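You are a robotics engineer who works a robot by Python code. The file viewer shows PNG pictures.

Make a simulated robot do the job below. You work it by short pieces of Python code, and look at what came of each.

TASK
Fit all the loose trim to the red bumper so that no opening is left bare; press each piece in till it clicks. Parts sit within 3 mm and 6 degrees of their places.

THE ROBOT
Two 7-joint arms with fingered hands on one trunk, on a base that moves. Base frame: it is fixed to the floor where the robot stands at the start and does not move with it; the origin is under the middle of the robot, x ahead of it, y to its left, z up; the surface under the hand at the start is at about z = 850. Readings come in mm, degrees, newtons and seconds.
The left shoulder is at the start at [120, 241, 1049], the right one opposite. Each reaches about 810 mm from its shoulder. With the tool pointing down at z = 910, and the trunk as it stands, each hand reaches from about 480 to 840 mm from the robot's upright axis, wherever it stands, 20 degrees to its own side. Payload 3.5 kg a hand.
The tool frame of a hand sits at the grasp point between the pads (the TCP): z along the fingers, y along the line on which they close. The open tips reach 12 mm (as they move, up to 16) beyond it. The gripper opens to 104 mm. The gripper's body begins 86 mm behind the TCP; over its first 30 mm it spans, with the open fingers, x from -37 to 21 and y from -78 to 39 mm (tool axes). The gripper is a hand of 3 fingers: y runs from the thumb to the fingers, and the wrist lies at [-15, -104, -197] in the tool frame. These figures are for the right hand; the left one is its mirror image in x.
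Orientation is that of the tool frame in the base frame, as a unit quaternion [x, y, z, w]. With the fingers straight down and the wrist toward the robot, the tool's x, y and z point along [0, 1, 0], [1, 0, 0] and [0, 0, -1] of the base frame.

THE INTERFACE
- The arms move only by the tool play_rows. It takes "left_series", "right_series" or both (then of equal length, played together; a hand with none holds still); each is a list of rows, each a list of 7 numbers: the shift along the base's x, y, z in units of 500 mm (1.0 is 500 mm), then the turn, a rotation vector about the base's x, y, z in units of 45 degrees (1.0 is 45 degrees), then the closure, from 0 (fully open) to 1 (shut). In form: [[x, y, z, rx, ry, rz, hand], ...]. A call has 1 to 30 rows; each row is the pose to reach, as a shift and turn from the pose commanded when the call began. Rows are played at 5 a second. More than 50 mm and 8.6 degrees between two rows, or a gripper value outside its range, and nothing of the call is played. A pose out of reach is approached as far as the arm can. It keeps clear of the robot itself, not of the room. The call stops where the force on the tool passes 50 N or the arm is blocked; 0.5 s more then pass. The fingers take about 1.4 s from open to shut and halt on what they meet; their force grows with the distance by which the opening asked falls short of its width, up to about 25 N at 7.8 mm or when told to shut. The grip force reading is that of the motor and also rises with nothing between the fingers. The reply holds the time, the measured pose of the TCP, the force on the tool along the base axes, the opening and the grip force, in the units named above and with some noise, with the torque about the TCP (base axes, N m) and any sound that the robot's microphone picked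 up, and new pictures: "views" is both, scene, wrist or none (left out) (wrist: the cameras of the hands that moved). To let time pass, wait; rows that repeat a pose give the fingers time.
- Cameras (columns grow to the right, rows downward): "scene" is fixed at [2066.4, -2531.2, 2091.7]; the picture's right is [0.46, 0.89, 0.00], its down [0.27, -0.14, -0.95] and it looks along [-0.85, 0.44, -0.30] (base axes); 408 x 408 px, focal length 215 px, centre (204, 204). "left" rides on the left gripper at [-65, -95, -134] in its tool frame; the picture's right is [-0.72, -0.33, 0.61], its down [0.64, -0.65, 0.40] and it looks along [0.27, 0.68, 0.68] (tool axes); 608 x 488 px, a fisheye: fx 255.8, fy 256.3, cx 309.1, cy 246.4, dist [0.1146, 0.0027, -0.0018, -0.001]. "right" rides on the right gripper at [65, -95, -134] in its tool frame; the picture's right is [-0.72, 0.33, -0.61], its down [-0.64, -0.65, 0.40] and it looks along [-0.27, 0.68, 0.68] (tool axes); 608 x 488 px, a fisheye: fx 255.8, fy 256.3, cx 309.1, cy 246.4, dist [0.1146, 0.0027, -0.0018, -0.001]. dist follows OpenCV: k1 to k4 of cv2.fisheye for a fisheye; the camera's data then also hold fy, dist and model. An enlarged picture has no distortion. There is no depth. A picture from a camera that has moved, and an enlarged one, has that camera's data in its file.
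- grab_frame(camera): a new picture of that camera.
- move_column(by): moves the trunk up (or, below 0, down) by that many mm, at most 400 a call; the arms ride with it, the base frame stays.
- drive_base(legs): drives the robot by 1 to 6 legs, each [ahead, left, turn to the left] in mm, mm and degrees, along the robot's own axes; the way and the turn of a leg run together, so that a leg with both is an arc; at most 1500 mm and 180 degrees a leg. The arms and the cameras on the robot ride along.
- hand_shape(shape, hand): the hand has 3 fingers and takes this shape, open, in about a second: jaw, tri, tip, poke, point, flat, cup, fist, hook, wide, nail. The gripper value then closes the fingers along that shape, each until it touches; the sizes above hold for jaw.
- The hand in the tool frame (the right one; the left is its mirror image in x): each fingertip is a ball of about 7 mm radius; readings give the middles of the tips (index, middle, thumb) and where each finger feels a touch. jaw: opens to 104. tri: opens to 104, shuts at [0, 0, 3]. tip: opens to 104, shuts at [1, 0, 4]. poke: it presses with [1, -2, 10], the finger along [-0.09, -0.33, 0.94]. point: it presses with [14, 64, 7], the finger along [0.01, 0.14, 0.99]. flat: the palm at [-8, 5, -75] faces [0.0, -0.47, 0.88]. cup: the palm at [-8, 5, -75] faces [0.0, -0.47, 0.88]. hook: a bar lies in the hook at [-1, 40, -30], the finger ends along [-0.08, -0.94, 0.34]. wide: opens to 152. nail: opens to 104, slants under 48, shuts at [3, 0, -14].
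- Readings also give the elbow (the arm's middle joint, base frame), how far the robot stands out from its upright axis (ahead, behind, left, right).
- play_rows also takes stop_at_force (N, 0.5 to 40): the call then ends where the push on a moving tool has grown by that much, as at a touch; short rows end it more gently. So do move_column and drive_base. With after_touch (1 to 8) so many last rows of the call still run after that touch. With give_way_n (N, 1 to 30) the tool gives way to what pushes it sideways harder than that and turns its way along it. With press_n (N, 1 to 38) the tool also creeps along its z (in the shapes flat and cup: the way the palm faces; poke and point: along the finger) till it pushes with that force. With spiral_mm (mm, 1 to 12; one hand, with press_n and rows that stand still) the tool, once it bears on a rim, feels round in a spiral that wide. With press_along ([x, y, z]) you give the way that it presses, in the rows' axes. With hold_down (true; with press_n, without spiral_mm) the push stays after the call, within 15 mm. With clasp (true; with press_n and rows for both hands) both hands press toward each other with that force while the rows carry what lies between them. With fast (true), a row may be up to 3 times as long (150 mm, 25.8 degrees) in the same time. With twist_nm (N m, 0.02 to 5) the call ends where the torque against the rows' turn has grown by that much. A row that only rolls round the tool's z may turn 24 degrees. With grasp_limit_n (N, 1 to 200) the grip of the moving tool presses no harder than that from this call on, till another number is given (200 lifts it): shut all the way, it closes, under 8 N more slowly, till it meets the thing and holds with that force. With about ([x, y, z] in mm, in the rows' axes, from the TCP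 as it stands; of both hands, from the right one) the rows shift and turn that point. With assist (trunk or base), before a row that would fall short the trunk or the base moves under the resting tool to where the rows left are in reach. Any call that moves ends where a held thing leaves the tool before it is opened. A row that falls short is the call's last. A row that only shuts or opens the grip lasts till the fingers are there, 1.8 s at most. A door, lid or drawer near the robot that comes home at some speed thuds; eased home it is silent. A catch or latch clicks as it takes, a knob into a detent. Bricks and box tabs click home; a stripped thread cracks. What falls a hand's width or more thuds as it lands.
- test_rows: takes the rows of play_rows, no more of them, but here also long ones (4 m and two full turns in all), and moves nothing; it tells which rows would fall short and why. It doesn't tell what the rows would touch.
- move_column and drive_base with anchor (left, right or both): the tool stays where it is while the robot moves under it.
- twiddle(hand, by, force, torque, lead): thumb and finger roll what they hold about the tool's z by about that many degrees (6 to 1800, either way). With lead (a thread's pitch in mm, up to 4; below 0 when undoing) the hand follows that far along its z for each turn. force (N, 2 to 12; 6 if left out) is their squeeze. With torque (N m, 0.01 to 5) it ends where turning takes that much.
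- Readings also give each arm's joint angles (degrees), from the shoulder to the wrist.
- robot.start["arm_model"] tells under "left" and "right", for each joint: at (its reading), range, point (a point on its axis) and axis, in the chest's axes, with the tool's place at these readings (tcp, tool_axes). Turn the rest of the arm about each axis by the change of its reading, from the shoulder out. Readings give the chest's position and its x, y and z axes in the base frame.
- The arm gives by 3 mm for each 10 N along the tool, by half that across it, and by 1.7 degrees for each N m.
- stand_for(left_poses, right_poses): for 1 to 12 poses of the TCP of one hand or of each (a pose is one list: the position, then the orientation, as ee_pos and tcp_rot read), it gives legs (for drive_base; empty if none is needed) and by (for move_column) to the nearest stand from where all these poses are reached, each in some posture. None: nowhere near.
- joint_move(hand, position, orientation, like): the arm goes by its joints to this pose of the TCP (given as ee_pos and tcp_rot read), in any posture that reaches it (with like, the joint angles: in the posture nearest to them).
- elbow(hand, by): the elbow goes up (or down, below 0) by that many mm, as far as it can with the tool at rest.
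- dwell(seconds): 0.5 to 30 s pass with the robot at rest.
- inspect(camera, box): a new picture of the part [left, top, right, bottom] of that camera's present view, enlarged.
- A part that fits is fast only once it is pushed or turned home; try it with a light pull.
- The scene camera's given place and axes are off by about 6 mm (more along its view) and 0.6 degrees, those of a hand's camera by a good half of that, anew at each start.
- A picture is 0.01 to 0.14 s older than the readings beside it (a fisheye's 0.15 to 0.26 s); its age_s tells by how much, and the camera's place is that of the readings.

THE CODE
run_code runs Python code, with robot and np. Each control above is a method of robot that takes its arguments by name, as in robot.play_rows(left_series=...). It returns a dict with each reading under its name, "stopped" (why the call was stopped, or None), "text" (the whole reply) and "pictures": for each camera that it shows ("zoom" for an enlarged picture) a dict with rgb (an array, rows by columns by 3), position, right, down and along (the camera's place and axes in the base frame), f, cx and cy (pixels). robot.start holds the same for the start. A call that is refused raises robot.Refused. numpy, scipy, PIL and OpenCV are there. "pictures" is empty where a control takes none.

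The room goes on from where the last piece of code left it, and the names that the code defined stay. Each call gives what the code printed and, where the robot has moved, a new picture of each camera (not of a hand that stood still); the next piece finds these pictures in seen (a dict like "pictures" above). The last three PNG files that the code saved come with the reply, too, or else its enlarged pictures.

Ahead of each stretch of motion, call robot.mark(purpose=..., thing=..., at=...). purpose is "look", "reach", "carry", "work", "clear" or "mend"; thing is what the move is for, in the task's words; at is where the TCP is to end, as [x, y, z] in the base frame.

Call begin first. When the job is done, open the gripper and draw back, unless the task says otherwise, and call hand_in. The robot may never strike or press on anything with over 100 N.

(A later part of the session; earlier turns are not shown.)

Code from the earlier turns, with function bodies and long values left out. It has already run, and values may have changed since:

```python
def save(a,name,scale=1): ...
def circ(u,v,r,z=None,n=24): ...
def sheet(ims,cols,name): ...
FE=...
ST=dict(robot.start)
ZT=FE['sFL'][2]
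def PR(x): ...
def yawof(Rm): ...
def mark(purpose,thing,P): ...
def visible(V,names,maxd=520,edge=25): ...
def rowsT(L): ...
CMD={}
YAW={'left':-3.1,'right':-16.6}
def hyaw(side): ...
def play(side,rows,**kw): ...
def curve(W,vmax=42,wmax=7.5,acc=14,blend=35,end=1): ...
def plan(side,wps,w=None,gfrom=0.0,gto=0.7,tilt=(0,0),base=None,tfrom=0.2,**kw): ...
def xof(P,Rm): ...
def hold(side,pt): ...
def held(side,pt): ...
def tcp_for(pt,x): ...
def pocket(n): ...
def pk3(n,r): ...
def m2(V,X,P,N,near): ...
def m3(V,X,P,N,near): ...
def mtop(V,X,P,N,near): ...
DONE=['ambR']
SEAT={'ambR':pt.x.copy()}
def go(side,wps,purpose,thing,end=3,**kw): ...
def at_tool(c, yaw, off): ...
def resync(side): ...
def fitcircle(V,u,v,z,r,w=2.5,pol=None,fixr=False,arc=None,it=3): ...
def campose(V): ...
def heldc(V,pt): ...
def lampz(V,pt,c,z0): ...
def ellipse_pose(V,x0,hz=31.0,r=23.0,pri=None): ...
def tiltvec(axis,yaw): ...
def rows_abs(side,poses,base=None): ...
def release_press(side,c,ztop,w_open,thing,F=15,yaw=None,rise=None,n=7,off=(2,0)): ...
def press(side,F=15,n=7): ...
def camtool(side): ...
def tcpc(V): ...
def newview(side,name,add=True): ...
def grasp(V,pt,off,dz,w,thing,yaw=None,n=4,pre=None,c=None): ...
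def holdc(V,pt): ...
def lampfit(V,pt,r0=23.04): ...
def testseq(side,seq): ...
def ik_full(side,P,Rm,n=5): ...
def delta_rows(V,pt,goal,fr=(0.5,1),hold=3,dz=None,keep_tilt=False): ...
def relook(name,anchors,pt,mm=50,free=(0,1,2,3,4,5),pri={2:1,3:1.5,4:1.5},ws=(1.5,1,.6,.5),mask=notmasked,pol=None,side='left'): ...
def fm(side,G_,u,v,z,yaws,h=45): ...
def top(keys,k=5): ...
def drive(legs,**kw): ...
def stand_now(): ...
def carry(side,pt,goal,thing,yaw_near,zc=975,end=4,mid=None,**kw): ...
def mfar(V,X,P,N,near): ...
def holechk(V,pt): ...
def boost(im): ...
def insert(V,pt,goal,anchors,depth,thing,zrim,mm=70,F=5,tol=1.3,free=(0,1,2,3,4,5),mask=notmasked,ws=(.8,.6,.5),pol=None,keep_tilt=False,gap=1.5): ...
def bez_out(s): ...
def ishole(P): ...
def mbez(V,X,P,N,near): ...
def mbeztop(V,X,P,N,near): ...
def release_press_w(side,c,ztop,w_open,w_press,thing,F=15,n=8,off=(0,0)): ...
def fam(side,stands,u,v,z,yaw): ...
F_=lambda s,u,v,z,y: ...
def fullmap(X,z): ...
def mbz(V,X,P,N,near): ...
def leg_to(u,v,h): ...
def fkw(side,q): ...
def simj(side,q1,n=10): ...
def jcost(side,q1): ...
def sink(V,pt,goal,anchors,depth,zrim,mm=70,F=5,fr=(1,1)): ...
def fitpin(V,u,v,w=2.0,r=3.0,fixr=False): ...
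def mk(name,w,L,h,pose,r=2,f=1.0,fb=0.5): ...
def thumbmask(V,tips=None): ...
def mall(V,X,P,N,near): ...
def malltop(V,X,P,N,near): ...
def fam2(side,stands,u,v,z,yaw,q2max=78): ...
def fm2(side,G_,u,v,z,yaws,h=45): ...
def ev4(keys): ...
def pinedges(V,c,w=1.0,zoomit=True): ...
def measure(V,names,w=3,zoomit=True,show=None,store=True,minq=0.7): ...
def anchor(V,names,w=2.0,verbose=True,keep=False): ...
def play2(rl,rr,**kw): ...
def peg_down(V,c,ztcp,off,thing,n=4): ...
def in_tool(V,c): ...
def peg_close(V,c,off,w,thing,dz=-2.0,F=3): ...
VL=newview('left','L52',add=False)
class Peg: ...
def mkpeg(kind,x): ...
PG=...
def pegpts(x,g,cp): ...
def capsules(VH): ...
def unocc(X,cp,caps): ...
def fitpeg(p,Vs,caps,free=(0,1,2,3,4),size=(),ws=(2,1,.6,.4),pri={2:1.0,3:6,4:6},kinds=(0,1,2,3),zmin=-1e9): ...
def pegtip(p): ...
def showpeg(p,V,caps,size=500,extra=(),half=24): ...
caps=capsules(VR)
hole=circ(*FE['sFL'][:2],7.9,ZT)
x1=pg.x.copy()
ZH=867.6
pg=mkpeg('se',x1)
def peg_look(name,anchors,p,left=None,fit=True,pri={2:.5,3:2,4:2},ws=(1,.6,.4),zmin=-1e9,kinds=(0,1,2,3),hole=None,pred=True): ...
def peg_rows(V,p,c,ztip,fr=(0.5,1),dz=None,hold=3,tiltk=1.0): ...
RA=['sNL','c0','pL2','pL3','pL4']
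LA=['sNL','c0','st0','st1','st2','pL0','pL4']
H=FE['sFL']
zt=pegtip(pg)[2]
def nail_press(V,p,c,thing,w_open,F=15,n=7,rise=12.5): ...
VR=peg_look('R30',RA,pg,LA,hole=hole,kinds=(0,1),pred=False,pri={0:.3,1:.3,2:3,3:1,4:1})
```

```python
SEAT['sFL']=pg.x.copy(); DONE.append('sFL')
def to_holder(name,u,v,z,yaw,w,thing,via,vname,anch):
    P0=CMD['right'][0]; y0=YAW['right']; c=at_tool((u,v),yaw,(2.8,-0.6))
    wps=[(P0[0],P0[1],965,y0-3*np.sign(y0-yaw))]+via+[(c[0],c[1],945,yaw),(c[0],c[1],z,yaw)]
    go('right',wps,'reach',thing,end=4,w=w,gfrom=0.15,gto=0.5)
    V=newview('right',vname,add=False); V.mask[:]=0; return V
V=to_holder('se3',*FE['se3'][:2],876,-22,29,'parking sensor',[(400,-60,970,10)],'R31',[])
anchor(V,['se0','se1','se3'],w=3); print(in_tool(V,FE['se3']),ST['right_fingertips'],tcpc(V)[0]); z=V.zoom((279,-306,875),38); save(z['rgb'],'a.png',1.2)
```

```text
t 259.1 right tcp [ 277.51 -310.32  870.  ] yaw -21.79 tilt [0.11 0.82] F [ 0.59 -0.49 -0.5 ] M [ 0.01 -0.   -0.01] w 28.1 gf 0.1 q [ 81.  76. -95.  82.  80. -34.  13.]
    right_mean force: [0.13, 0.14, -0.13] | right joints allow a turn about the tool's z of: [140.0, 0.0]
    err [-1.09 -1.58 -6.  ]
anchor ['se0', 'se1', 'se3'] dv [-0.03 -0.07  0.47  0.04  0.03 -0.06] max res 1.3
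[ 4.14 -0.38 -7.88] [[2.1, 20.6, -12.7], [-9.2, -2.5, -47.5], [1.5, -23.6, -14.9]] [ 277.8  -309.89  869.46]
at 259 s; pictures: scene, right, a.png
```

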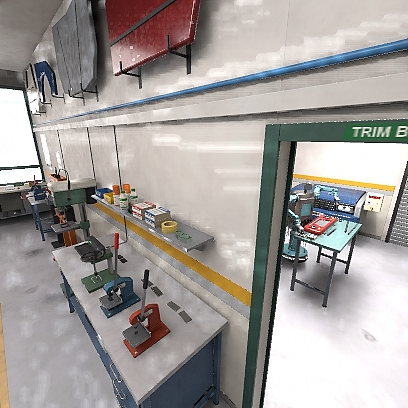

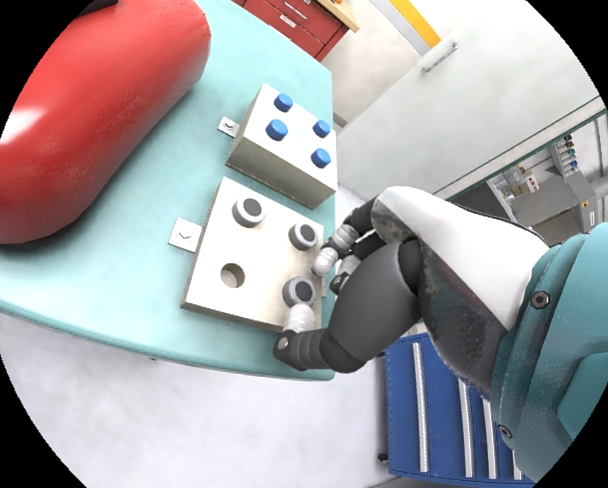

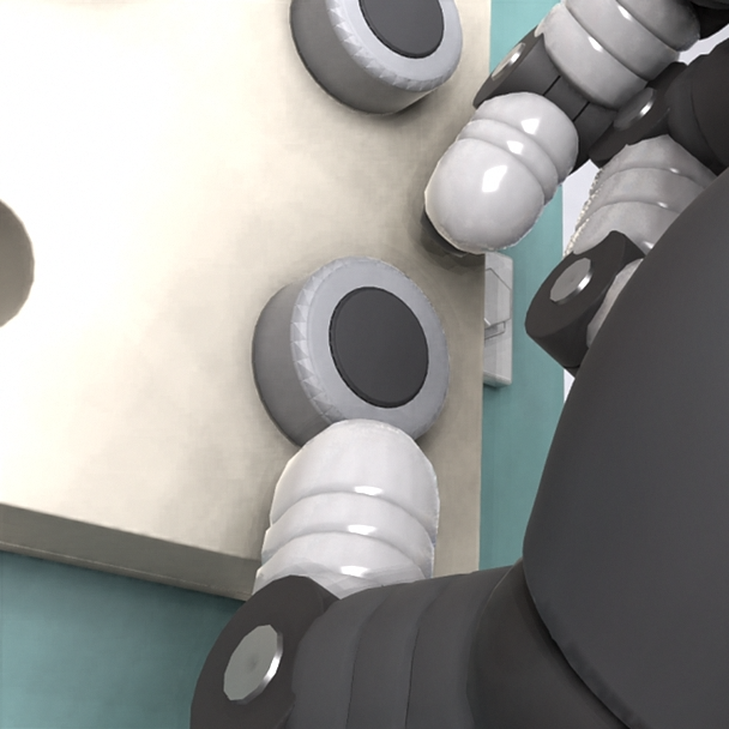

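```python
def peg_pick(V,c,zsurf,thing,w,lift=None,lim=5):
    P,Rm=tcpc(V); d=at_tool(c,yawof(Rm),(2.8,-0.7))-P[:2]; h=P[2]-(zsurf-7.2); print('   move',d,'down',h); mark('reach',thing,(P[0]+d[0],P[1]+d[1],zsurf-7))
    a=max(h-4.5,0); n=max(2,int(np.ceil(a/4))); L=[(d[0]*min(1,(i+1)/2),d[1]*min(1,(i+1)/2),-a*(i+1)/n,0,w) for i in range(n)]
    r=play('right',rowsT(L+[L[-1]]*(6-n if n<4 else 3)),press_n=3); print('   tips',ST['right_fingertips'])
    return r
peg_pick(V,FE['se3'],ZH,'parking sensor',28)
V=newview('right','R32',add=False); V.mask[:]=0; anchor(V,['se0','se1','se3'],w=3); print(in_tool(V,FE['se3']),tcpc(V)[0])
```

```text
move [0.9  1.12] down 9.061636461433977
t 260.7 right tcp [ 279.58 -309.68  860.8 ] yaw -21.95 tilt [0.06 0.67] F [-0.04  0.22  3.1 ] M [ 0.03 -0.09 -0.01] w 28.1 gf 0.0 q [ 80.  76. -95.  81.  80. -32.  13.]
    right_mean force: [0.12, -0.36, 2.09] | right_touch: [[5.4, 17.1, -7.1], -, -] | right joints allow a turn about the tool's z of: [130.0, 0.0]
    err [ 1.17 -0.48 -4.64]
   tips [[2.0, 21.4, -14.1], [-9.2, -2.5, -47.5], [2.1, -22.4, -14.8]]
anchor ['se0', 'se1', 'se3'] dv [-0.49  0.47 -0.52  0.02  0.02 -0.05] max res 1.2
[  3.34  -1.85 -16.61] [ 279.4  -309.7   860.71]
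at 261 s; pictures: scene, right, 1199_zoom.png, 1200_zoom.png, 1201_zoom.png
```

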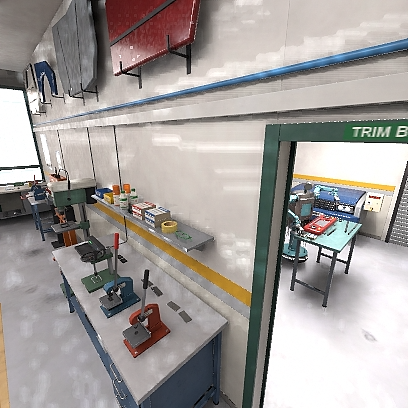

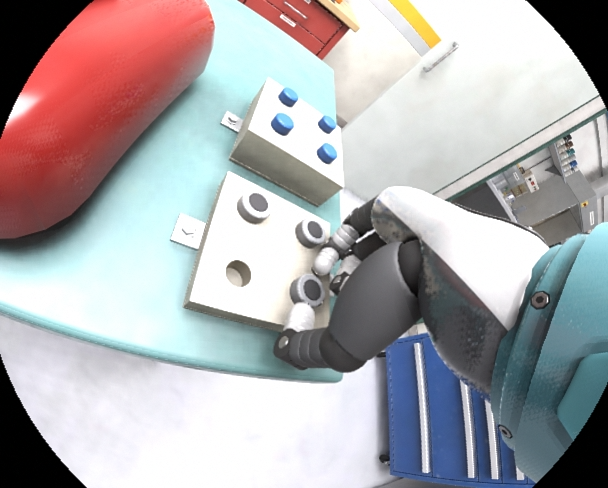

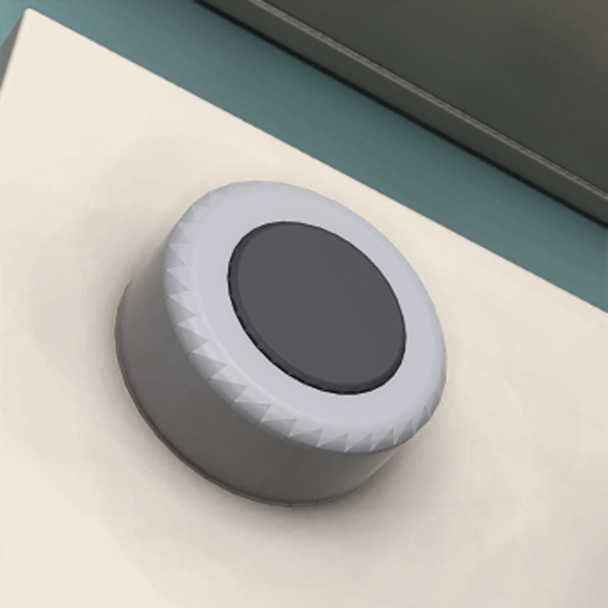

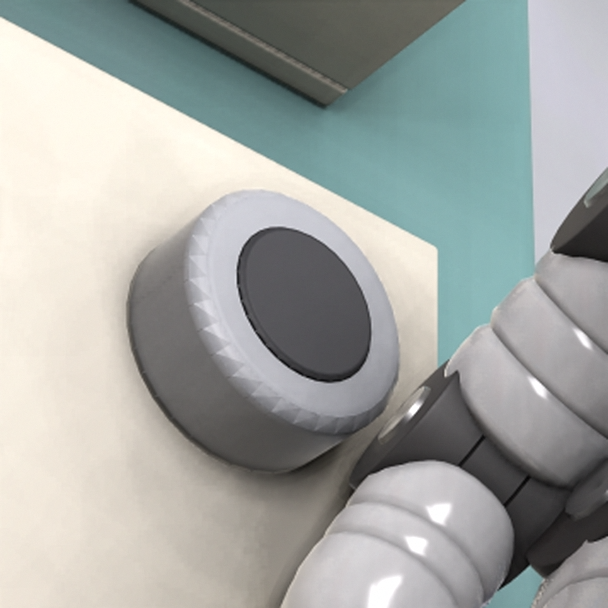

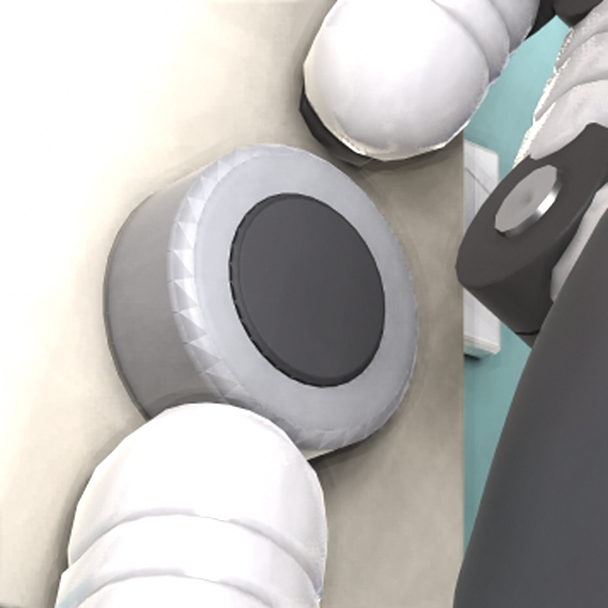

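```python
def peg_lift(thing,H=16,lim=5):
    r=play('right',[[0,0,0,0,0,0,1.0]]*3,press_n=3,grasp_limit_n=lim); print('   tips',ST['right_fingertips'])
    P=CMD['right'][0]; mark('carry',thing,P+[0,0,H]); zs=list(np.arange(4,H,7.))+[H]
    r=play('right',[[0,0,z/500,0,0,0,1.0] for z in zs]); ok=r['stopped'] is None and ST['right_gripper_force']>2.5 and ST['right_grip_width']>8; print('   held',ok); return ok
def peg_carry(H,yaw,via,thing,z=934,zc=965):
    P0=CMD['right'][0]; y0=YAW['right']; c=at_tool(H,yaw,(2.6,0)); s=np.clip((yaw-y0)*.05,-3,3)
    go('right',[(P0[0],P0[1],zc,y0+s)]+via+[(c[0],c[1],zc+5,yaw-s),(c[0],c[1],z,yaw)],'carry',thing,end=4)
def peg_first(kind,name,anchors,left,hole,zin=-7.0):
    V=newview('right',name+'p',add=False); V.mask[:]=0; anchor(V,visible(V,anchors)); P,Rm=tcpc(V); p=mkpeg(kind,[*(P+Rm.apply([2.6,-0.3,zin])),0,0,0]); caps=capsules(V)
    V.zoom(p.x[:3]+[0,0,-p.g['L']*.25],20+p.g['L']*.3); Vs=[V]
    if left:
        W_=newview('left',name+'L',add=False); W_.own=False; anchor(W_,left); W_.zoom(p.x[:3]+[0,0,-p.g['L']*.25],22+p.g['L']*.3); Vs.append(W_)
    fitpeg(p,Vs,caps,kinds=(0,1,2),ws=(2.5,1.5,1,.6),pri={2:.5,3:6,4:6}); fitpeg(p,Vs,caps,ws=(1.5,1,.6,.4),pri={2:.5,3:8,4:8}); print('   in tool',in_tool(V,p.x))
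    sheet([showpeg(p,X,caps,500,[hole],half=20+p.g['L']*.5) for X in Vs],len(Vs),'a.png'); return V,p
H=FE['sNL']; hole=circ(*H[:2],7.9,ZT); RA=['c0','c1','pL0','pL1','pL2','pL3','pL4','st0','st1']; LA=['c0','st0','st1','st2','pL4','pL3']
if peg_lift('parking sensor'):
    peg_carry(H,45,[(380,-60,972,5)],'parking sensor')
    VR,pg=peg_first('se','R33',RA,LA,hole); print('off',np.array(H[:3])-pegtip(pg))
```

```text
t 262.2 right tcp [ 278.22 -308.65  861.9 ] yaw -21.95 tilt [0.06 0.67] F [-2.32  0.27  3.5 ] M [-0.05 -0.02 -0.01] w 17.4 gf 4.8 q [ 80.  76. -95.  81.  80. -32.  13.]
    right_mean force: [-0.89, -0.09, 2.95] | right_touch: [[3.5, 11.8, -11.5], -, [1.5, -12.4, -13.9]] | right joints allow a turn about the tool's z of: [130.0, 0.0]
    err [-1.37  1.07  2.03]
   tips [[2.7, 15.1, -13.8], [-8.7, -3.3, -52.8], [1.4, -17.2, -15.2]]
t 263.2 right tcp [ 280.93 -309.35  875.8 ] yaw -21.95 tilt [0.01 0.77] F [ 0.18 -0.79  0.5 ] M [ 0.05 -0.   -0.01] w 16.5 gf 5.3 q [ 81.  76. -94.  82.  80. -34.  13.]
    right_touch: [[2.9, 11.4, -14.0], -, [2.4, -10.7, -15.2]] | right joints allow a turn about the tool's z of: [140.0, 0.0]
    err [ 2.36 -0.66 -1.05]
   held True
t 268.5 right tcp [329.08 361.45 932.4 ] yaw 44.91 tilt [0.16 0.04] F [ 0.75 -0.64 -0.5 ] M [-0.01 -0.01  0.02] w 17.5 gf 4.0 q [ 87.   6. -94. 113.  51. -63.  49.]
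    right_mean force: [-0.09, 0.19, -0.26] | right_touch: [[2.8, 9.6, -14.4], -, [1.2, -12.3, -14.6]] | right joints allow a turn about the tool's z of: [90.0, -120.0]
    err [ 2.99  0.12 -1.6 ]
anchor ['c0', 'st1', 'pL0', 'pL1'] dv [-0.38  0.24 -1.43  0.1   0.11  0.08] max res 0.7
anchor ['c0', 'st0', 'st1', 'st2', 'pL4', 'pL3'] dv [-0.29 -0.16 -0.1   0.03 -0.07  0.01] max res 0.5
se [325.67 362.44 939.87  -2.18   1.4    0.  ] {} tip [325.42 362.06 929.88] inl ['42/49', '40/43', '132/132', '0/0']
se [325.73 362.4  939.86  -2.45   1.08   0.  ] {} tip [325.54 361.97 929.87] inl ['42/49', '41/43', '132/132', '12/57']
   in tool [ 2.81 -0.2  -6.29]
off [-1.29  1.2  -8.2 ]
at 269 s; pictures: scene, right, a.png
```

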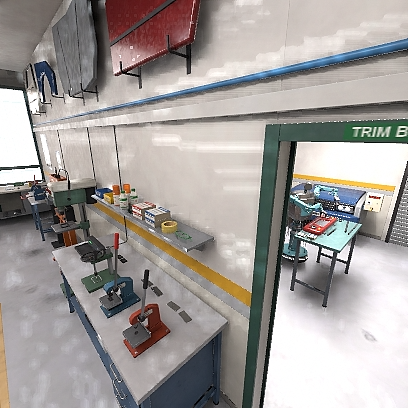

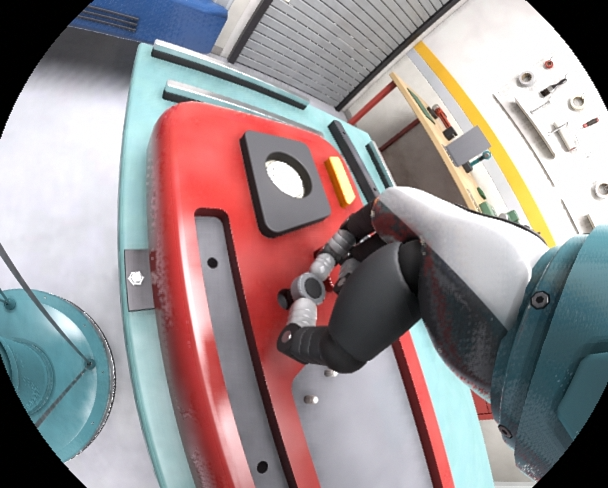

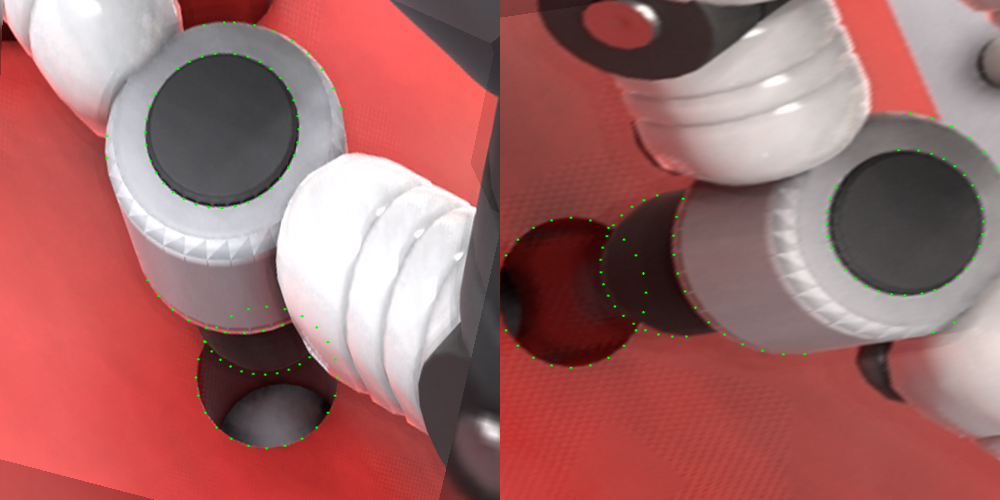

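```python
PG['se']['rs']=7.2; pg.g['rs']=7.2
def peg_insert(V,p,H,zrim,depth,RA,LA,hole,thing,name,tol=1.1,gap=2.0,F=3):
    P=tcpc(V)[0]; mark('carry',thing,P+np.r_[H[:2],zrim-depth]-pegtip(p))
    play('right',peg_rows(V,p,H,zrim+gap,hold=4))
    V=peg_look(name,RA,p,LA,hole=hole); e=np.r_[H[:2],zrim]-pegtip(p); print('off',e)
    if np.abs(e[:2]).max()>tol: print('NOT INSERTED'); return V,None
    return peg_sink(V,p,H,zrim,depth,RA,LA,hole,name,F)
def peg_sink(V,p,H,zrim,depth,RA,LA,hole,name,F=3):
    zt=pegtip(p)[2]; tot=zt-zrim+depth; dz=[2,4]+list(np.linspace(4,tot,int(np.ceil((tot-4)/3.2))+1)[1:])
    r=play('right',peg_rows(V,p,H,zt,fr=(1,1),dz=dz,hold=3,tiltk=0),stop_at_force=F)
    V=peg_look(name+'c',RA,p,LA,hole=hole,kinds=(0,1,2)); print('off',np.r_[H[:2],zrim]-pegtip(p)); return V,r
VR,r=peg_insert(VR,pg,H,ZT,7.8,RA,LA,hole,'parking sensor','R34')
```

```text
in hand [ 2.81 -0.2  -6.29] yaw -44.96
   delta [-1.36  1.04 -6.22] [ 2.45 -1.08  0.  ]
t 269.8 right tcp [326.74 362.36 926.5 ] yaw 44.91 tilt [ 2.5  -0.96] F [-0.24 -0.45  0.3 ] M [-0.01 -0.02 -0.01] w 17.5 gf 4.1 q [ 86.   8. -96. 115.  48. -60.  51.]
    right_mean force: [-0.36, 0.01, -0.14] | right_touch: [[2.8, 9.7, -14.0], -, [3.2, -11.8, -15.2]] | right joints allow a turn about the tool's z of: [100.0, -130.0]
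    err [ 2.01 -0.02 -1.28]
anchor ['c0', 'st1', 'pL0', 'pL1'] dv [ 0.02  0.89 -1.45  0.07  0.11  0.08] max res 0.8
   pred [323.67 362.64 933.76  -0.12   0.19  -0.06] tip [323.64 362.62 923.76]
anchor ['c0', 'st0', 'st1', 'st2', 'pL4', 'pL3'] dv [-0.25 -0.23 -0.15  0.03 -0.06  0.01] max res 0.5
se [323.69 362.68 933.75   0.11   0.29  -0.06] {} tip [323.64 362.7  923.75] inl ['39/49', '42/43', '131/132', '30/57']
off [ 0.61  0.47 -2.07]
in hand [ 2.82 -0.21 -6.31] yaw -44.96
   delta [0.61 0.47 0.  ] [0. 0. 0.]
t 271.8 right tcp [326.   360.59 918.  ] yaw 45.02 tilt [ 2.46 -0.8 ] F [0.22 0.04 0.  ] M [0.02 0.01 0.  ] w 17.5 gf 3.8 q [ 84.   8. -96. 114.  46. -59.  51.]
    right_mean force: [0.15, 0.29, -0.35] | right_touch: [[3.0, 10.2, -13.5], -, [1.8, -11.4, -15.1]] | right joints allow a turn about the tool's z of: [100.0, -130.0]
    err [ 0.66 -2.25  0.09]
anchor ['c0', 'st1', 'pL0'] dv [-1.51  0.9  -0.74  0.1   0.03  0.01] max res 0.7
   pred [323.63 363.   923.92   0.12   0.36  -0.05] tip [323.56 363.02 913.92]
anchor ['c0', 'st0', 'st1', 'st2', 'pL4', 'pL3'] dv [-0.29 -0.16 -0.2   0.03 -0.06  0.01] max res 0.5
se [323.95 362.97 923.67  -0.52  -0.46  -0.05] {} tip [324.03 362.88 913.67] inl ['36/49', '31/42', '123/128', '0/0']
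off [0.22 0.29 8.01]
at 272 s; pictures: scene, right, a.png
```

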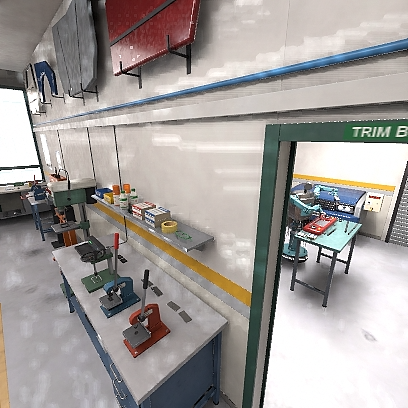

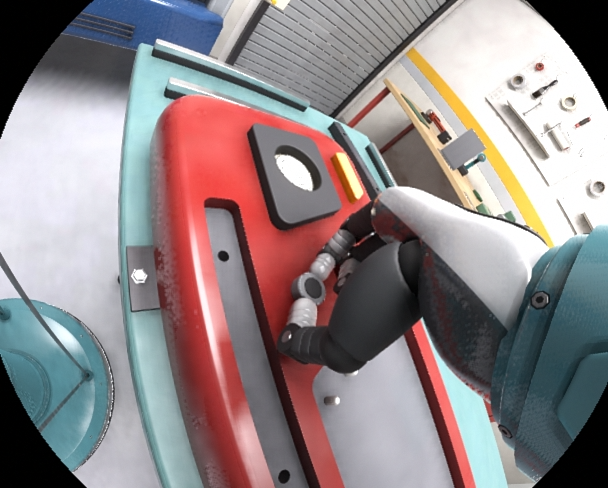

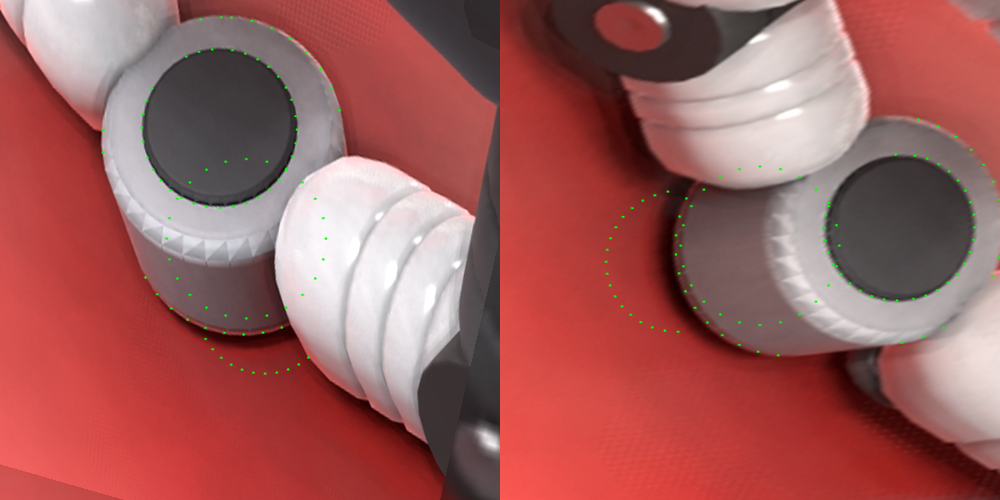

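```python
r=nail_press(VR,pg,H,'parking sensor',28)
pg.x=np.array([*H[:2],ZT,0,0,0]); VR=peg_look('R35',RA,pg,LA,hole=hole,kinds=(0,1,2),pred=False,pri={0:.3,1:.3,2:3,3:1,4:1})
```

```text
t 275.2 right tcp [326.64 362.39 930.6 ] yaw 44.91 tilt [ 2.5  -0.96] F [-0.29  1.13  0.3 ] M [-0.03  0.02  0.  ] w 0.2 gf 24.5 q [ 86.   8. -95. 114.  48. -60.  50.]
    right joints allow a turn about the tool's z of: [100.0, -130.0]
    err [ 0.38 -0.82  0.19]
   tips [[3.3, 3.4, -13.5], [-8.1, -3.4, -46.4], [1.6, -7.0, -15.0]]
t 276.8 right tcp [328.34 363.86 923.4 ] yaw 44.91 tilt [ 2.63 -1.17] F [-1.  -4.4 15. ] M [0.02 0.07 0.01] w 0.2 gf 25.7 q [ 85.   7. -96. 114.  47. -60.  50.]
    right_mean force: [0.49, -2.61, 11.67] | right joints allow a turn about the tool's z of: [100.0, -120.0] | heard: snap
    err [ 2.07  0.66 -7.01]
   tips [[4.2, 3.6, -14.0], [-9.0, -2.1, -59.5], [1.7, -7.1, -15.5]]
anchor ['c0', 'st1', 'pL0', 'pL1'] dv [-0.62  0.66 -1.14  0.02  0.09  0.09] max res 0.6
anchor ['c0', 'st0', 'st1', 'st2', 'pL4', 'pL3'] dv [ 0.08 -0.35 -1.09  0.08 -0.   -0.04] max res 0.4
se [324.43 363.02 921.98  -0.24  -0.99   0.  ] {} tip [324.6  362.98 911.98] inl ['8/9', '34/57', '21/35', '0/0']
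at 277 s; pictures: scene, right, a.png
```

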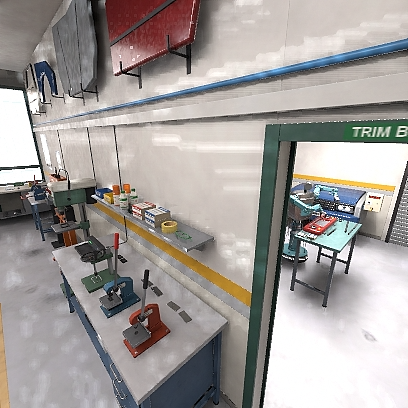

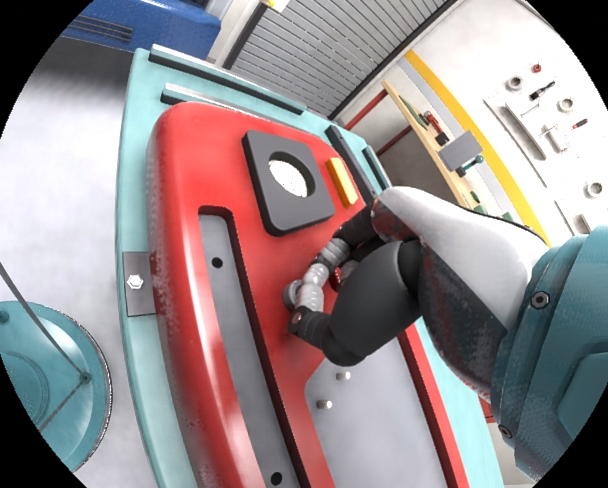

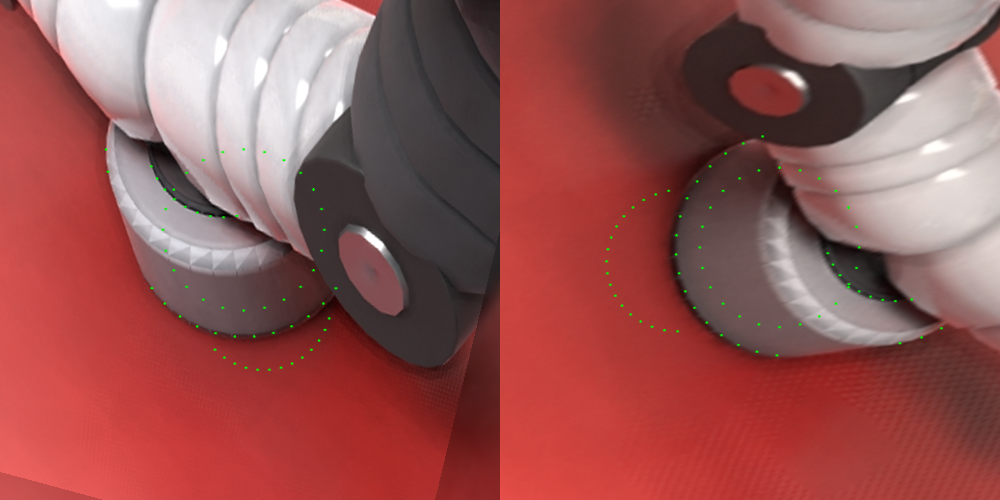

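```python
SEAT['sNL']=pg.x.copy(); DONE.append('sNL'); CMD['right']=(CMD['right'][0]-[0,0,3],CMD['right'][1])
V=to_holder('se0',*FE['se0'][:2],877,-35,29,'parking sensor',[(380,-60,970,0)],'R36',[])
anchor(V,['se0','se1'],w=3); e=in_tool(V,FE['se0']); print(e,ST['right_fingertips'],tcpc(V)[0])
if 'se0' in V.obs and np.hypot(e[0]-2.8,e[1]+.7)<5 and ST['right_contact_force'][2]<1.5:
    peg_pick(V,FE['se0'],ZH,'parking sensor',28)
    V=newview('right','R37',add=False); V.mask[:]=0; anchor(V,['se0','se1'],w=3); print(in_tool(V,FE['se0']),tcpc(V)[0])
z=V.zoom((330,-265,875),50); save(z['rgb'],'a.png',1.2)
```

```text
t 281.9 right tcp [ 321.25 -265.13  876.4 ] yaw -34.99 tilt [ 0.25 -0.03] F [ 0.1  -0.03  0.6 ] M [-0.   -0.01  0.01] w 28.8 gf 0.0 q [ 82.  71. -93.  91.  55. -45.  52.]
    right_mean force: [-0.02, 0.11, -0.09] | right joints allow a turn about the tool's z of: [120.0, -20.0]
    err [-2.1  -2.36 -0.6 ]
anchor ['se0'] dv [ 0.28 -0.02  0.02  0.    0.01 -0.  ] max res 0.0
[ 5.24  0.42 -0.81] [[2.1, 21.6, -12.8], [-7.9, -4.0, -48.5], [2.5, -22.8, -15.2]] [ 321.11 -264.18  876.51]
   move [2.32 1.35] down 16.108914435767815
t 283.3 right tcp [ 325.14 -262.22  861.3 ] yaw -34.99 tilt [ 0.29 -0.14] F [-0.04 -0.82  3.1 ] M [ 0.02 -0.06  0.03] w 28.0 gf 0.1 q [ 80.  70. -94.  90.  53. -43.  54.]
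    right_mean force: [-0.04, -0.29, 1.6] | right_touch: [[6.6, 17.0, -7.1], -, -] | right joints allow a turn about the tool's z of: [120.0, -20.0]
    err [-0.53 -0.8  -4.09]
   tips [[2.0, 20.7, -13.5], [-7.9, -4.0, -48.5], [1.1, -21.4, -15.6]]
anchor ['se0'] dv [ 1.18  0.53 -0.1  -0.02  0.04 -0.01] max res 0.1
[  2.16  -0.79 -16.02] [ 323.93 -262.3   861.3 ]
at 283 s; pictures: scene, right, a.png
```

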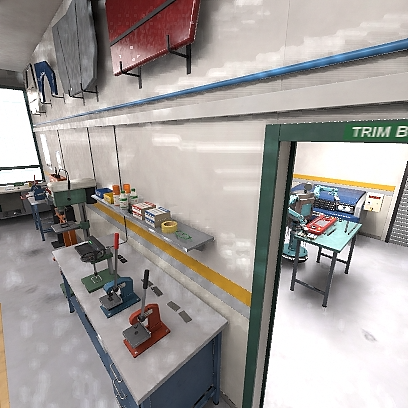

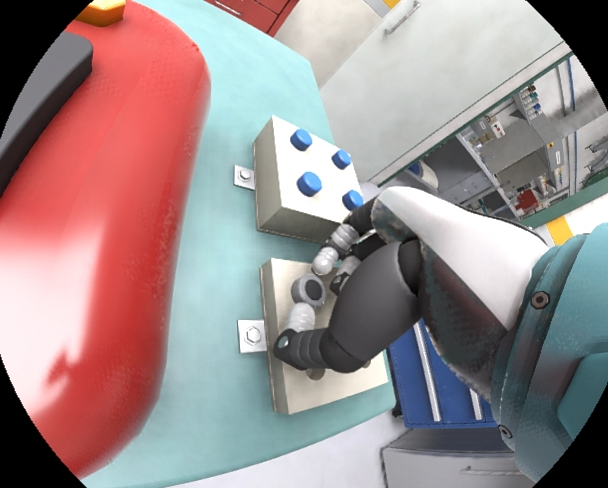

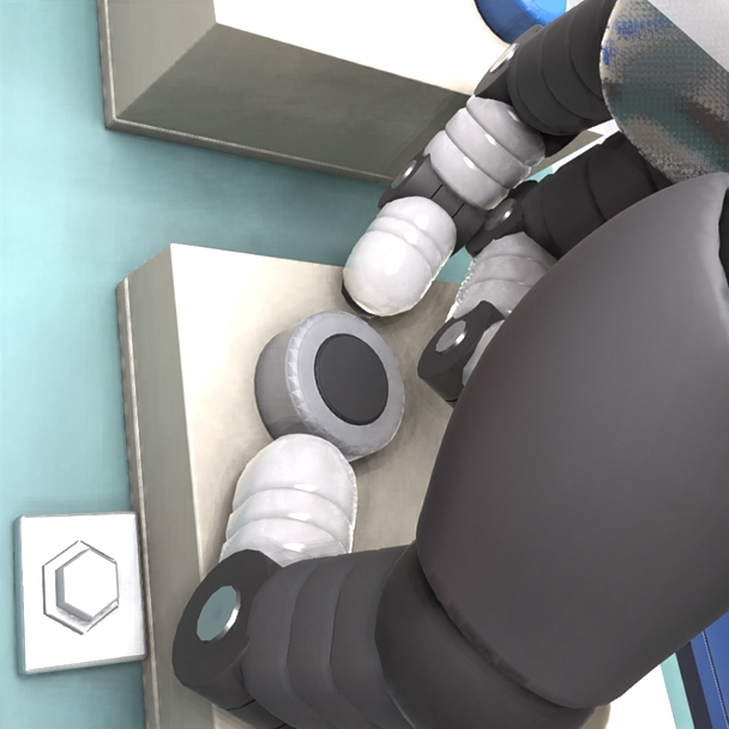

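```python
H=FE['sNR']; hole=circ(*H[:2],7.9,ZT); RA=['c2','c3','c1','pR0','pR1','pR2','pR3','pR4','pL0','pL2','pL4']; LA=['c0','c1','c2','c3','sFR','st0','st2','st3']
if peg_lift('parking sensor'):
    peg_carry(H,20,[],'parking sensor')
    VR,pg=peg_first('se','R38',RA,LA,hole,zin=-6.5); print('off',np.array(H[:3])-pegtip(pg))
```

```text
t 284.6 right tcp [ 323.96 -261.97  860.8 ] yaw -34.99 tilt [ 0.15 -0.07] F [-1.72  0.51  2.4 ] M [-0.02 -0.08  0.01] w 18.1 gf 5.6 q [ 80.  70. -94.  90.  53. -43.  54.]
    right_mean force: [-0.6, 0.27, 2.76] | right_touch: [[2.8, 11.7, -10.4], -, [1.3, -11.9, -13.3]] | right joints allow a turn about the tool's z of: [120.0, -20.0]
    err [-1.18  0.12  0.43]
   tips [[2.7, 14.6, -13.9], [-7.4, -2.4, -51.6], [2.0, -17.5, -15.3]]
t 285.6 right tcp [ 323.17 -262.15  875.4 ] yaw -34.99 tilt [ 0.25 -0.03] F [-0.27 -0.55  0.2 ] M [-0.   -0.01 -0.01] w 16.9 gf 5.0 q [ 82.  70. -93.  91.  54. -45.  52.]
    right_touch: [[2.6, 10.2, -12.9], -, [3.2, -11.2, -14.7]] | right joints allow a turn about the tool's z of: [120.0, -20.0]
    err [-0.79 -0.18 -1.4 ]
   held True
t 289.1 right tcp [327.56  27.67 932.  ] yaw 19.65 tilt [-0.09  0.24] F [ 0.07 -0.12 -1.  ] M [ 0.01 -0.    0.  ] w 16.5 gf 5.2 q [ 86.  62. -91. 124.  62. -51.  29.]
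    right_mean force: [-0.24, 0.06, -0.03] | right_touch: [[2.4, 8.9, -11.7], -, [2.1, -11.5, -14.4]] | right joints allow a turn about the tool's z of: [130.0, -190.0]
    err [ 1.19 -0.86 -2.  ]
anchor ['c2', 'c3', 'c1', 'pR0', 'pR1', 'pR2', 'pR3', 'pR4', 'pL0', 'pL2', 'pL4'] dv [-0.27 -0.01 -1.13 -0.06  0.04  0.02] max res 1.4
anchor ['c0', 'c1', 'c2', 'c3', 'sFR', 'st0', 'st2', 'st3'] dv [ 0.31  0.36  0.84 -0.01  0.05  0.08] max res 0.4
se [326.61  29.26 938.28  -0.66   2.25   0.  ] {} tip [326.22  29.14 928.29] inl ['29/42', '39/49', '112/121', '0/0']
se [326.75  29.26 938.23  -0.54   1.85   0.  ] {} tip [326.42  29.16 928.23] inl ['32/42', '43/49', '116/120', '41/59']
   in tool [ 1.98  0.57 -6.27]
off [-0.95  1.81 -6.54]
at 289 s; pictures: scene, right, a.png
```

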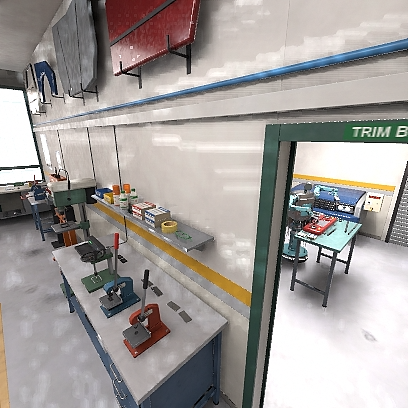

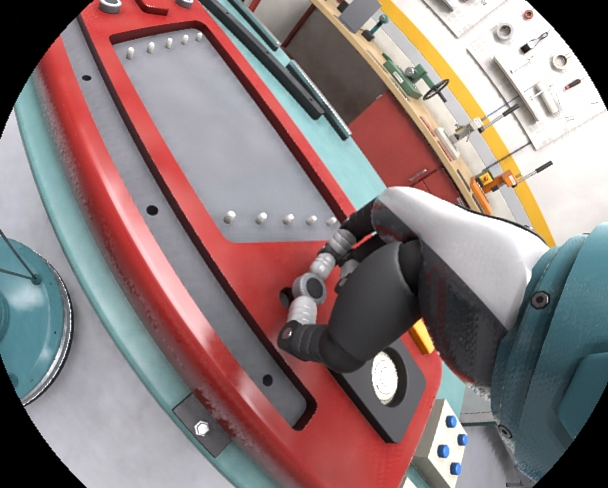

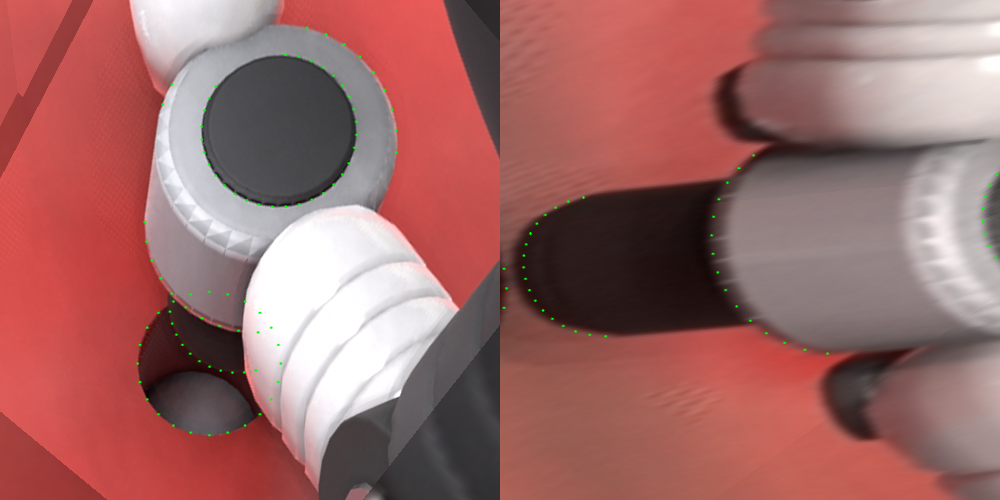

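```python
VR,r=peg_insert(VR,pg,H,ZT,7.8,RA,LA,hole,'parking sensor','R39')
```

```text
in hand [ 1.98  0.57 -6.27] yaw -19.72
   delta [-1.07  1.78 -4.56] [ 0.54 -1.85  0.  ]
t 290.6 right tcp [325.87  29.01 926.9 ] yaw 20.06 tilt [ 0.54 -1.77] F [ 0.41 -0.02 -0.1 ] M [-0.01 -0.02 -0.01] w 16.5 gf 4.9 q [ 85.  63. -91. 125.  60. -48.  30.]
    right_mean force: [-0.27, -0.21, -0.19] | right_touch: [[1.9, 10.7, -11.7], -, [2.3, -11.2, -13.6]] | right joints allow a turn about the tool's z of: [130.0, -200.0]
    err [ 0.57 -1.3  -2.54]
anchor ['c2', 'c3', 'c1', 'pR0', 'pR1', 'pR2', 'pR3', 'pR4', 'pL2', 'pL4'] dv [-0.46  0.92 -0.83 -0.1   0.08 -0.02] max res 1.5
   pred [325.42  31.   934.52   0.04  -0.14   0.49] tip [325.44  31.   924.52]
anchor ['c0', 'c1', 'c2', 'c3', 'sFR', 'st0', 'st2', 'st3'] dv [ 0.33  0.34  0.8  -0.    0.04  0.08] max res 0.4
se [325.56  30.44 934.53  -0.24   0.33   0.49] {} tip [325.51  30.39 924.53] inl ['38/41', '41/47', '113/118', '21/55']
off [-0.03  0.58 -2.85]
in hand [ 1.4   0.51 -6.32] yaw -19.72
   delta [-0.03  0.58 -0.  ] [0. 0. 0.]
t 292.8 right tcp [327.13  28.32 917.3 ] yaw 20.06 tilt [ 0.54 -1.77] F [ 1.41 -1.57 -0.1 ] M [-0.03  0.02  0.03] w 16.5 gf 4.6 q [ 83.  63. -92. 124.  57. -47.  31.]
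    right_mean force: [2.49, -0.77, 0.38] | right_touch: [[2.1, 9.9, -11.8], -, [2.4, -11.0, -14.7]] | right joints allow a turn about the tool's z of: [130.0, -200.0]
    err [ 1.86 -2.57 -1.49]
anchor ['c2', 'c3', 'c1', 'pR0', 'pR1', 'pR2', 'pR3', 'pL0', 'pL2', 'pL4'] dv [-0.22 -0.56 -0.9  -0.03  0.08 -0.06] max res 1.3
   pred [325.    31.33 923.55  -0.23   0.38   0.48] tip [324.93  31.29 913.55]
anchor ['c0', 'c1', 'c2', 'c3', 'sFR', 'st0', 'st2', 'st3'] dv [ 0.36  0.43  0.75 -0.    0.04  0.07] max res 0.4
se [324.61  31.56 923.75  -0.83   0.52   0.48] {} tip [324.52  31.41 913.76] inl ['39/43', '18/47', '109/122', '0/0']
off [ 0.96 -0.44  7.92]
at 293 s; pictures: scene, right, a.png
```

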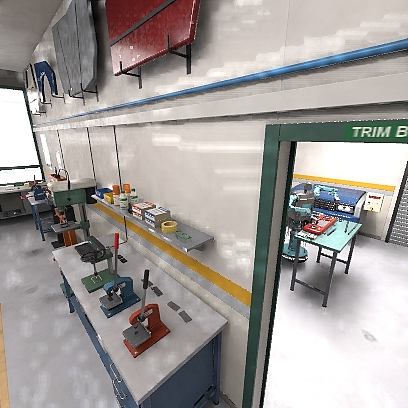

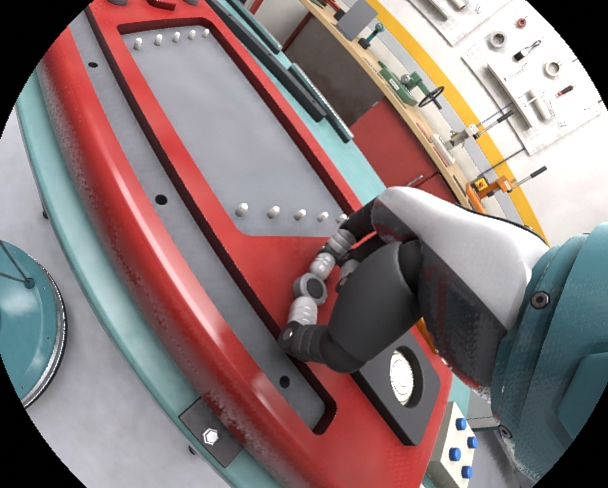

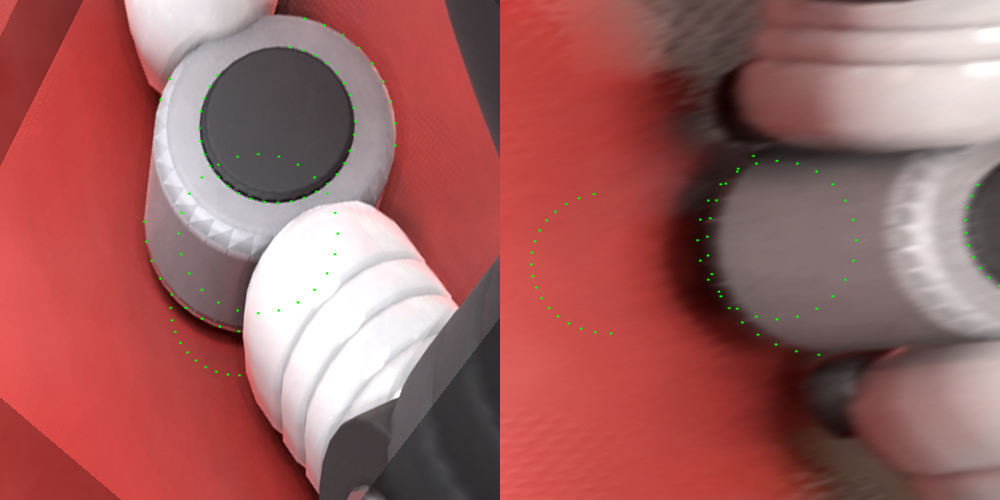

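```python
r=nail_press(VR,pg,H,'parking sensor',28)
pg.x=np.array([*H[:2],ZT,0,0,0]); VR=peg_look('R40',RA,pg,LA,hole=hole,kinds=(0,1,2),pred=False,pri={0:.3,1:.3,2:3,3:1,4:1})
```

```text
t 296.5 right tcp [327.89  28.1  929.3 ] yaw 20.06 tilt [ 0.54 -1.77] F [ 0.7 -0.1  0.6] M [ 0.01 -0.02  0.01] w 0.0 gf 25.0 q [ 86.  63. -92. 124.  60. -48.  30.]
    right joints allow a turn about the tool's z of: [130.0, -200.0]
    err [ 0.67 -1.58 -1.99]
   tips [[3.9, 4.4, -13.3], [-8.2, -4.7, -47.0], [1.5, -6.5, -14.3]]
t 298.1 right tcp [328.11  28.13 924.1 ] yaw 20.27 tilt [ 0.73 -2.41] F [-4.   -2.56 14.8 ] M [ 0.1  -0.02  0.03] w 0.0 gf 25.4 q [ 85.  63. -92. 124.  59. -46.  30.]
    right_mean force: [-1.62, -2.69, 11.3] | right joints allow a turn about the tool's z of: [130.0, -200.0] | heard: snap
    err [ 0.89 -1.54 -7.19]
   tips [[3.7, 3.3, -13.5], [-8.2, -3.2, -58.7], [2.1, -7.5, -14.4]]
anchor ['c2', 'c3', 'c1', 'pR0', 'pR1', 'pR2', 'pR3', 'pR4', 'pL0', 'pL4'] dv [-0.47 -0.71 -0.83 -0.03  0.07  0.09] max res 1.5
anchor ['c0', 'c1', 'c2', 'c3', 'sFR', 'st0', 'st2', 'st3'] dv [-0.28 -0.53 -0.17 -0.02  0.04 -0.  ] max res 0.5
se [325.52  30.94 922.3   -0.76  -0.73   0.  ] {} tip [325.65  30.81 912.3 ] inl ['2/9', '51/59', '13/33', '0/0']
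at 298 s; pictures: scene, right, a.png
```

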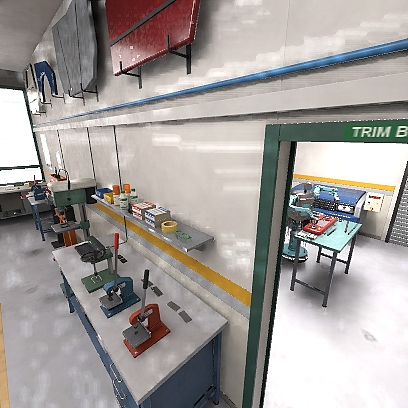

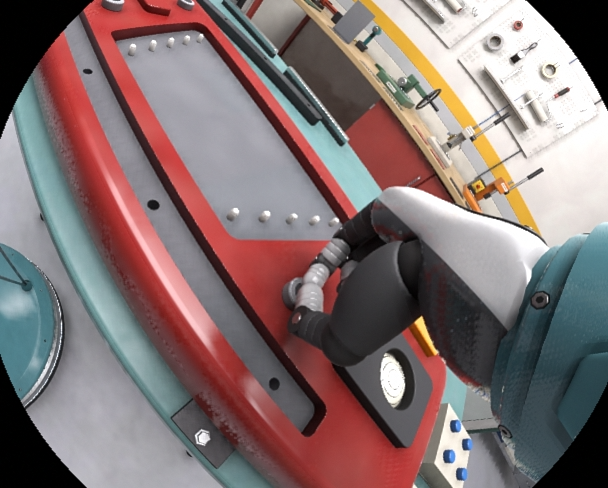

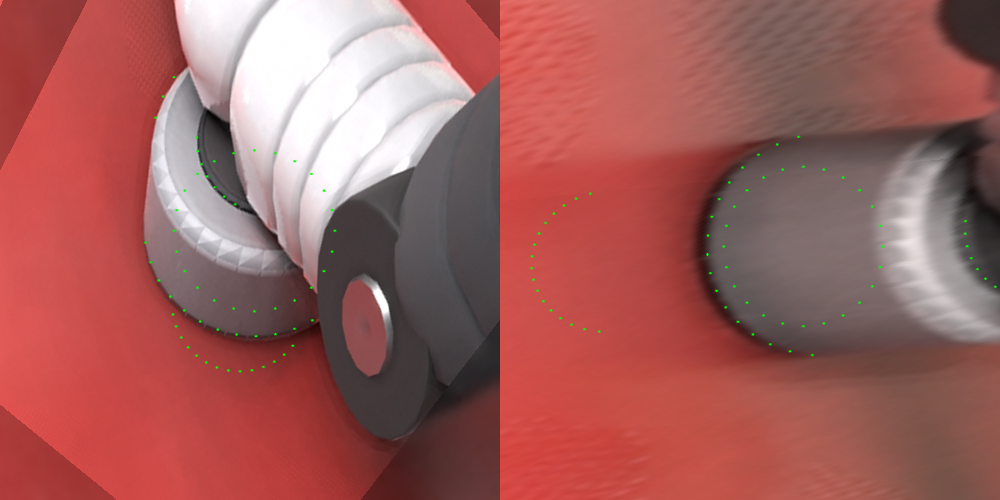

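```python
SEAT['sNR']=pg.x.copy(); DONE.append('sNR'); CMD['right']=(CMD['right'][0]-[0,0,3],CMD['right'][1])
V=to_holder('se1',*FE['se1'][:2],877,-30,29,'parking sensor',[],'R41',[])
anchor(V,['se1'],w=3.5); e=in_tool(V,FE['se1']); print(e,ST['right_fingertips'],tcpc(V)[0])
if 'se1' in V.obs and np.hypot(e[0]-2.8,e[1]+.7)<5 and ST['right_contact_force'][2]<1.5:
    peg_pick(V,FE['se1'],ZH,'parking sensor',28)
    V=newview('right','R42',add=False); V.mask[:]=0; anchor(V,['se1'],w=3); print(in_tool(V,FE['se1']),tcpc(V)[0])
z=V.zoom((330,-305,875),50); save(z['rgb'],'a.png',1.2)
```

```text
t 301.8 right tcp [ 322.08 -309.93  875.8 ] yaw -30.09 tilt [0.34 0.38] F [-0.02  0.63  0.1 ] M [-0.02 -0.02  0.04] w 28.2 gf 0.0 q [ 81.  69. -92.  78.  69. -39.  30.]
    right_mean force: [-0.24, -0.1, 0.2] | right joints allow a turn about the tool's z of: [110.0, -10.0]
    err [-2.16 -1.14 -1.2 ]
anchor ['se1'] dv [ 0.17 -0.63  0.12  0.02  0.01 -0.  ] max res 0.1
[ 2.61  1.5  -2.02] [[1.9, 21.9, -13.0], [-9.1, -4.5, -47.3], [2.6, -21.9, -14.8]] [ 322.5  -307.56  875.32]
   move [ 1.82 -1.28] down 14.920152792831345
t 303.2 right tcp [ 324.2  -310.88  861.3 ] yaw -30.09 tilt [0.13 0.3 ] F [-0.58 -0.56  2.7 ] M [ 0.03 -0.02  0.01] w 28.0 gf 0.0 q [ 80.  68. -92.  76.  69. -37.  30.]
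    right_mean force: [0.44, 0.25, 2.1] | right_touch: [[6.2, 16.7, -6.5], -, -] | right joints allow a turn about the tool's z of: [100.0, -10.0]
    err [-1.86 -0.8  -5.28]
   tips [[2.3, 21.2, -13.5], [-9.1, -4.5, -47.3], [2.6, -21.9, -14.8]]
anchor ['se1'] dv [ 0.31  0.68 -0.12 -0.02  0.01 -0.  ] max res 0.1
[  2.68  -1.66 -15.81] [ 325.12 -309.19  861.52]
at 303 s; pictures: scene, right, a.png
```

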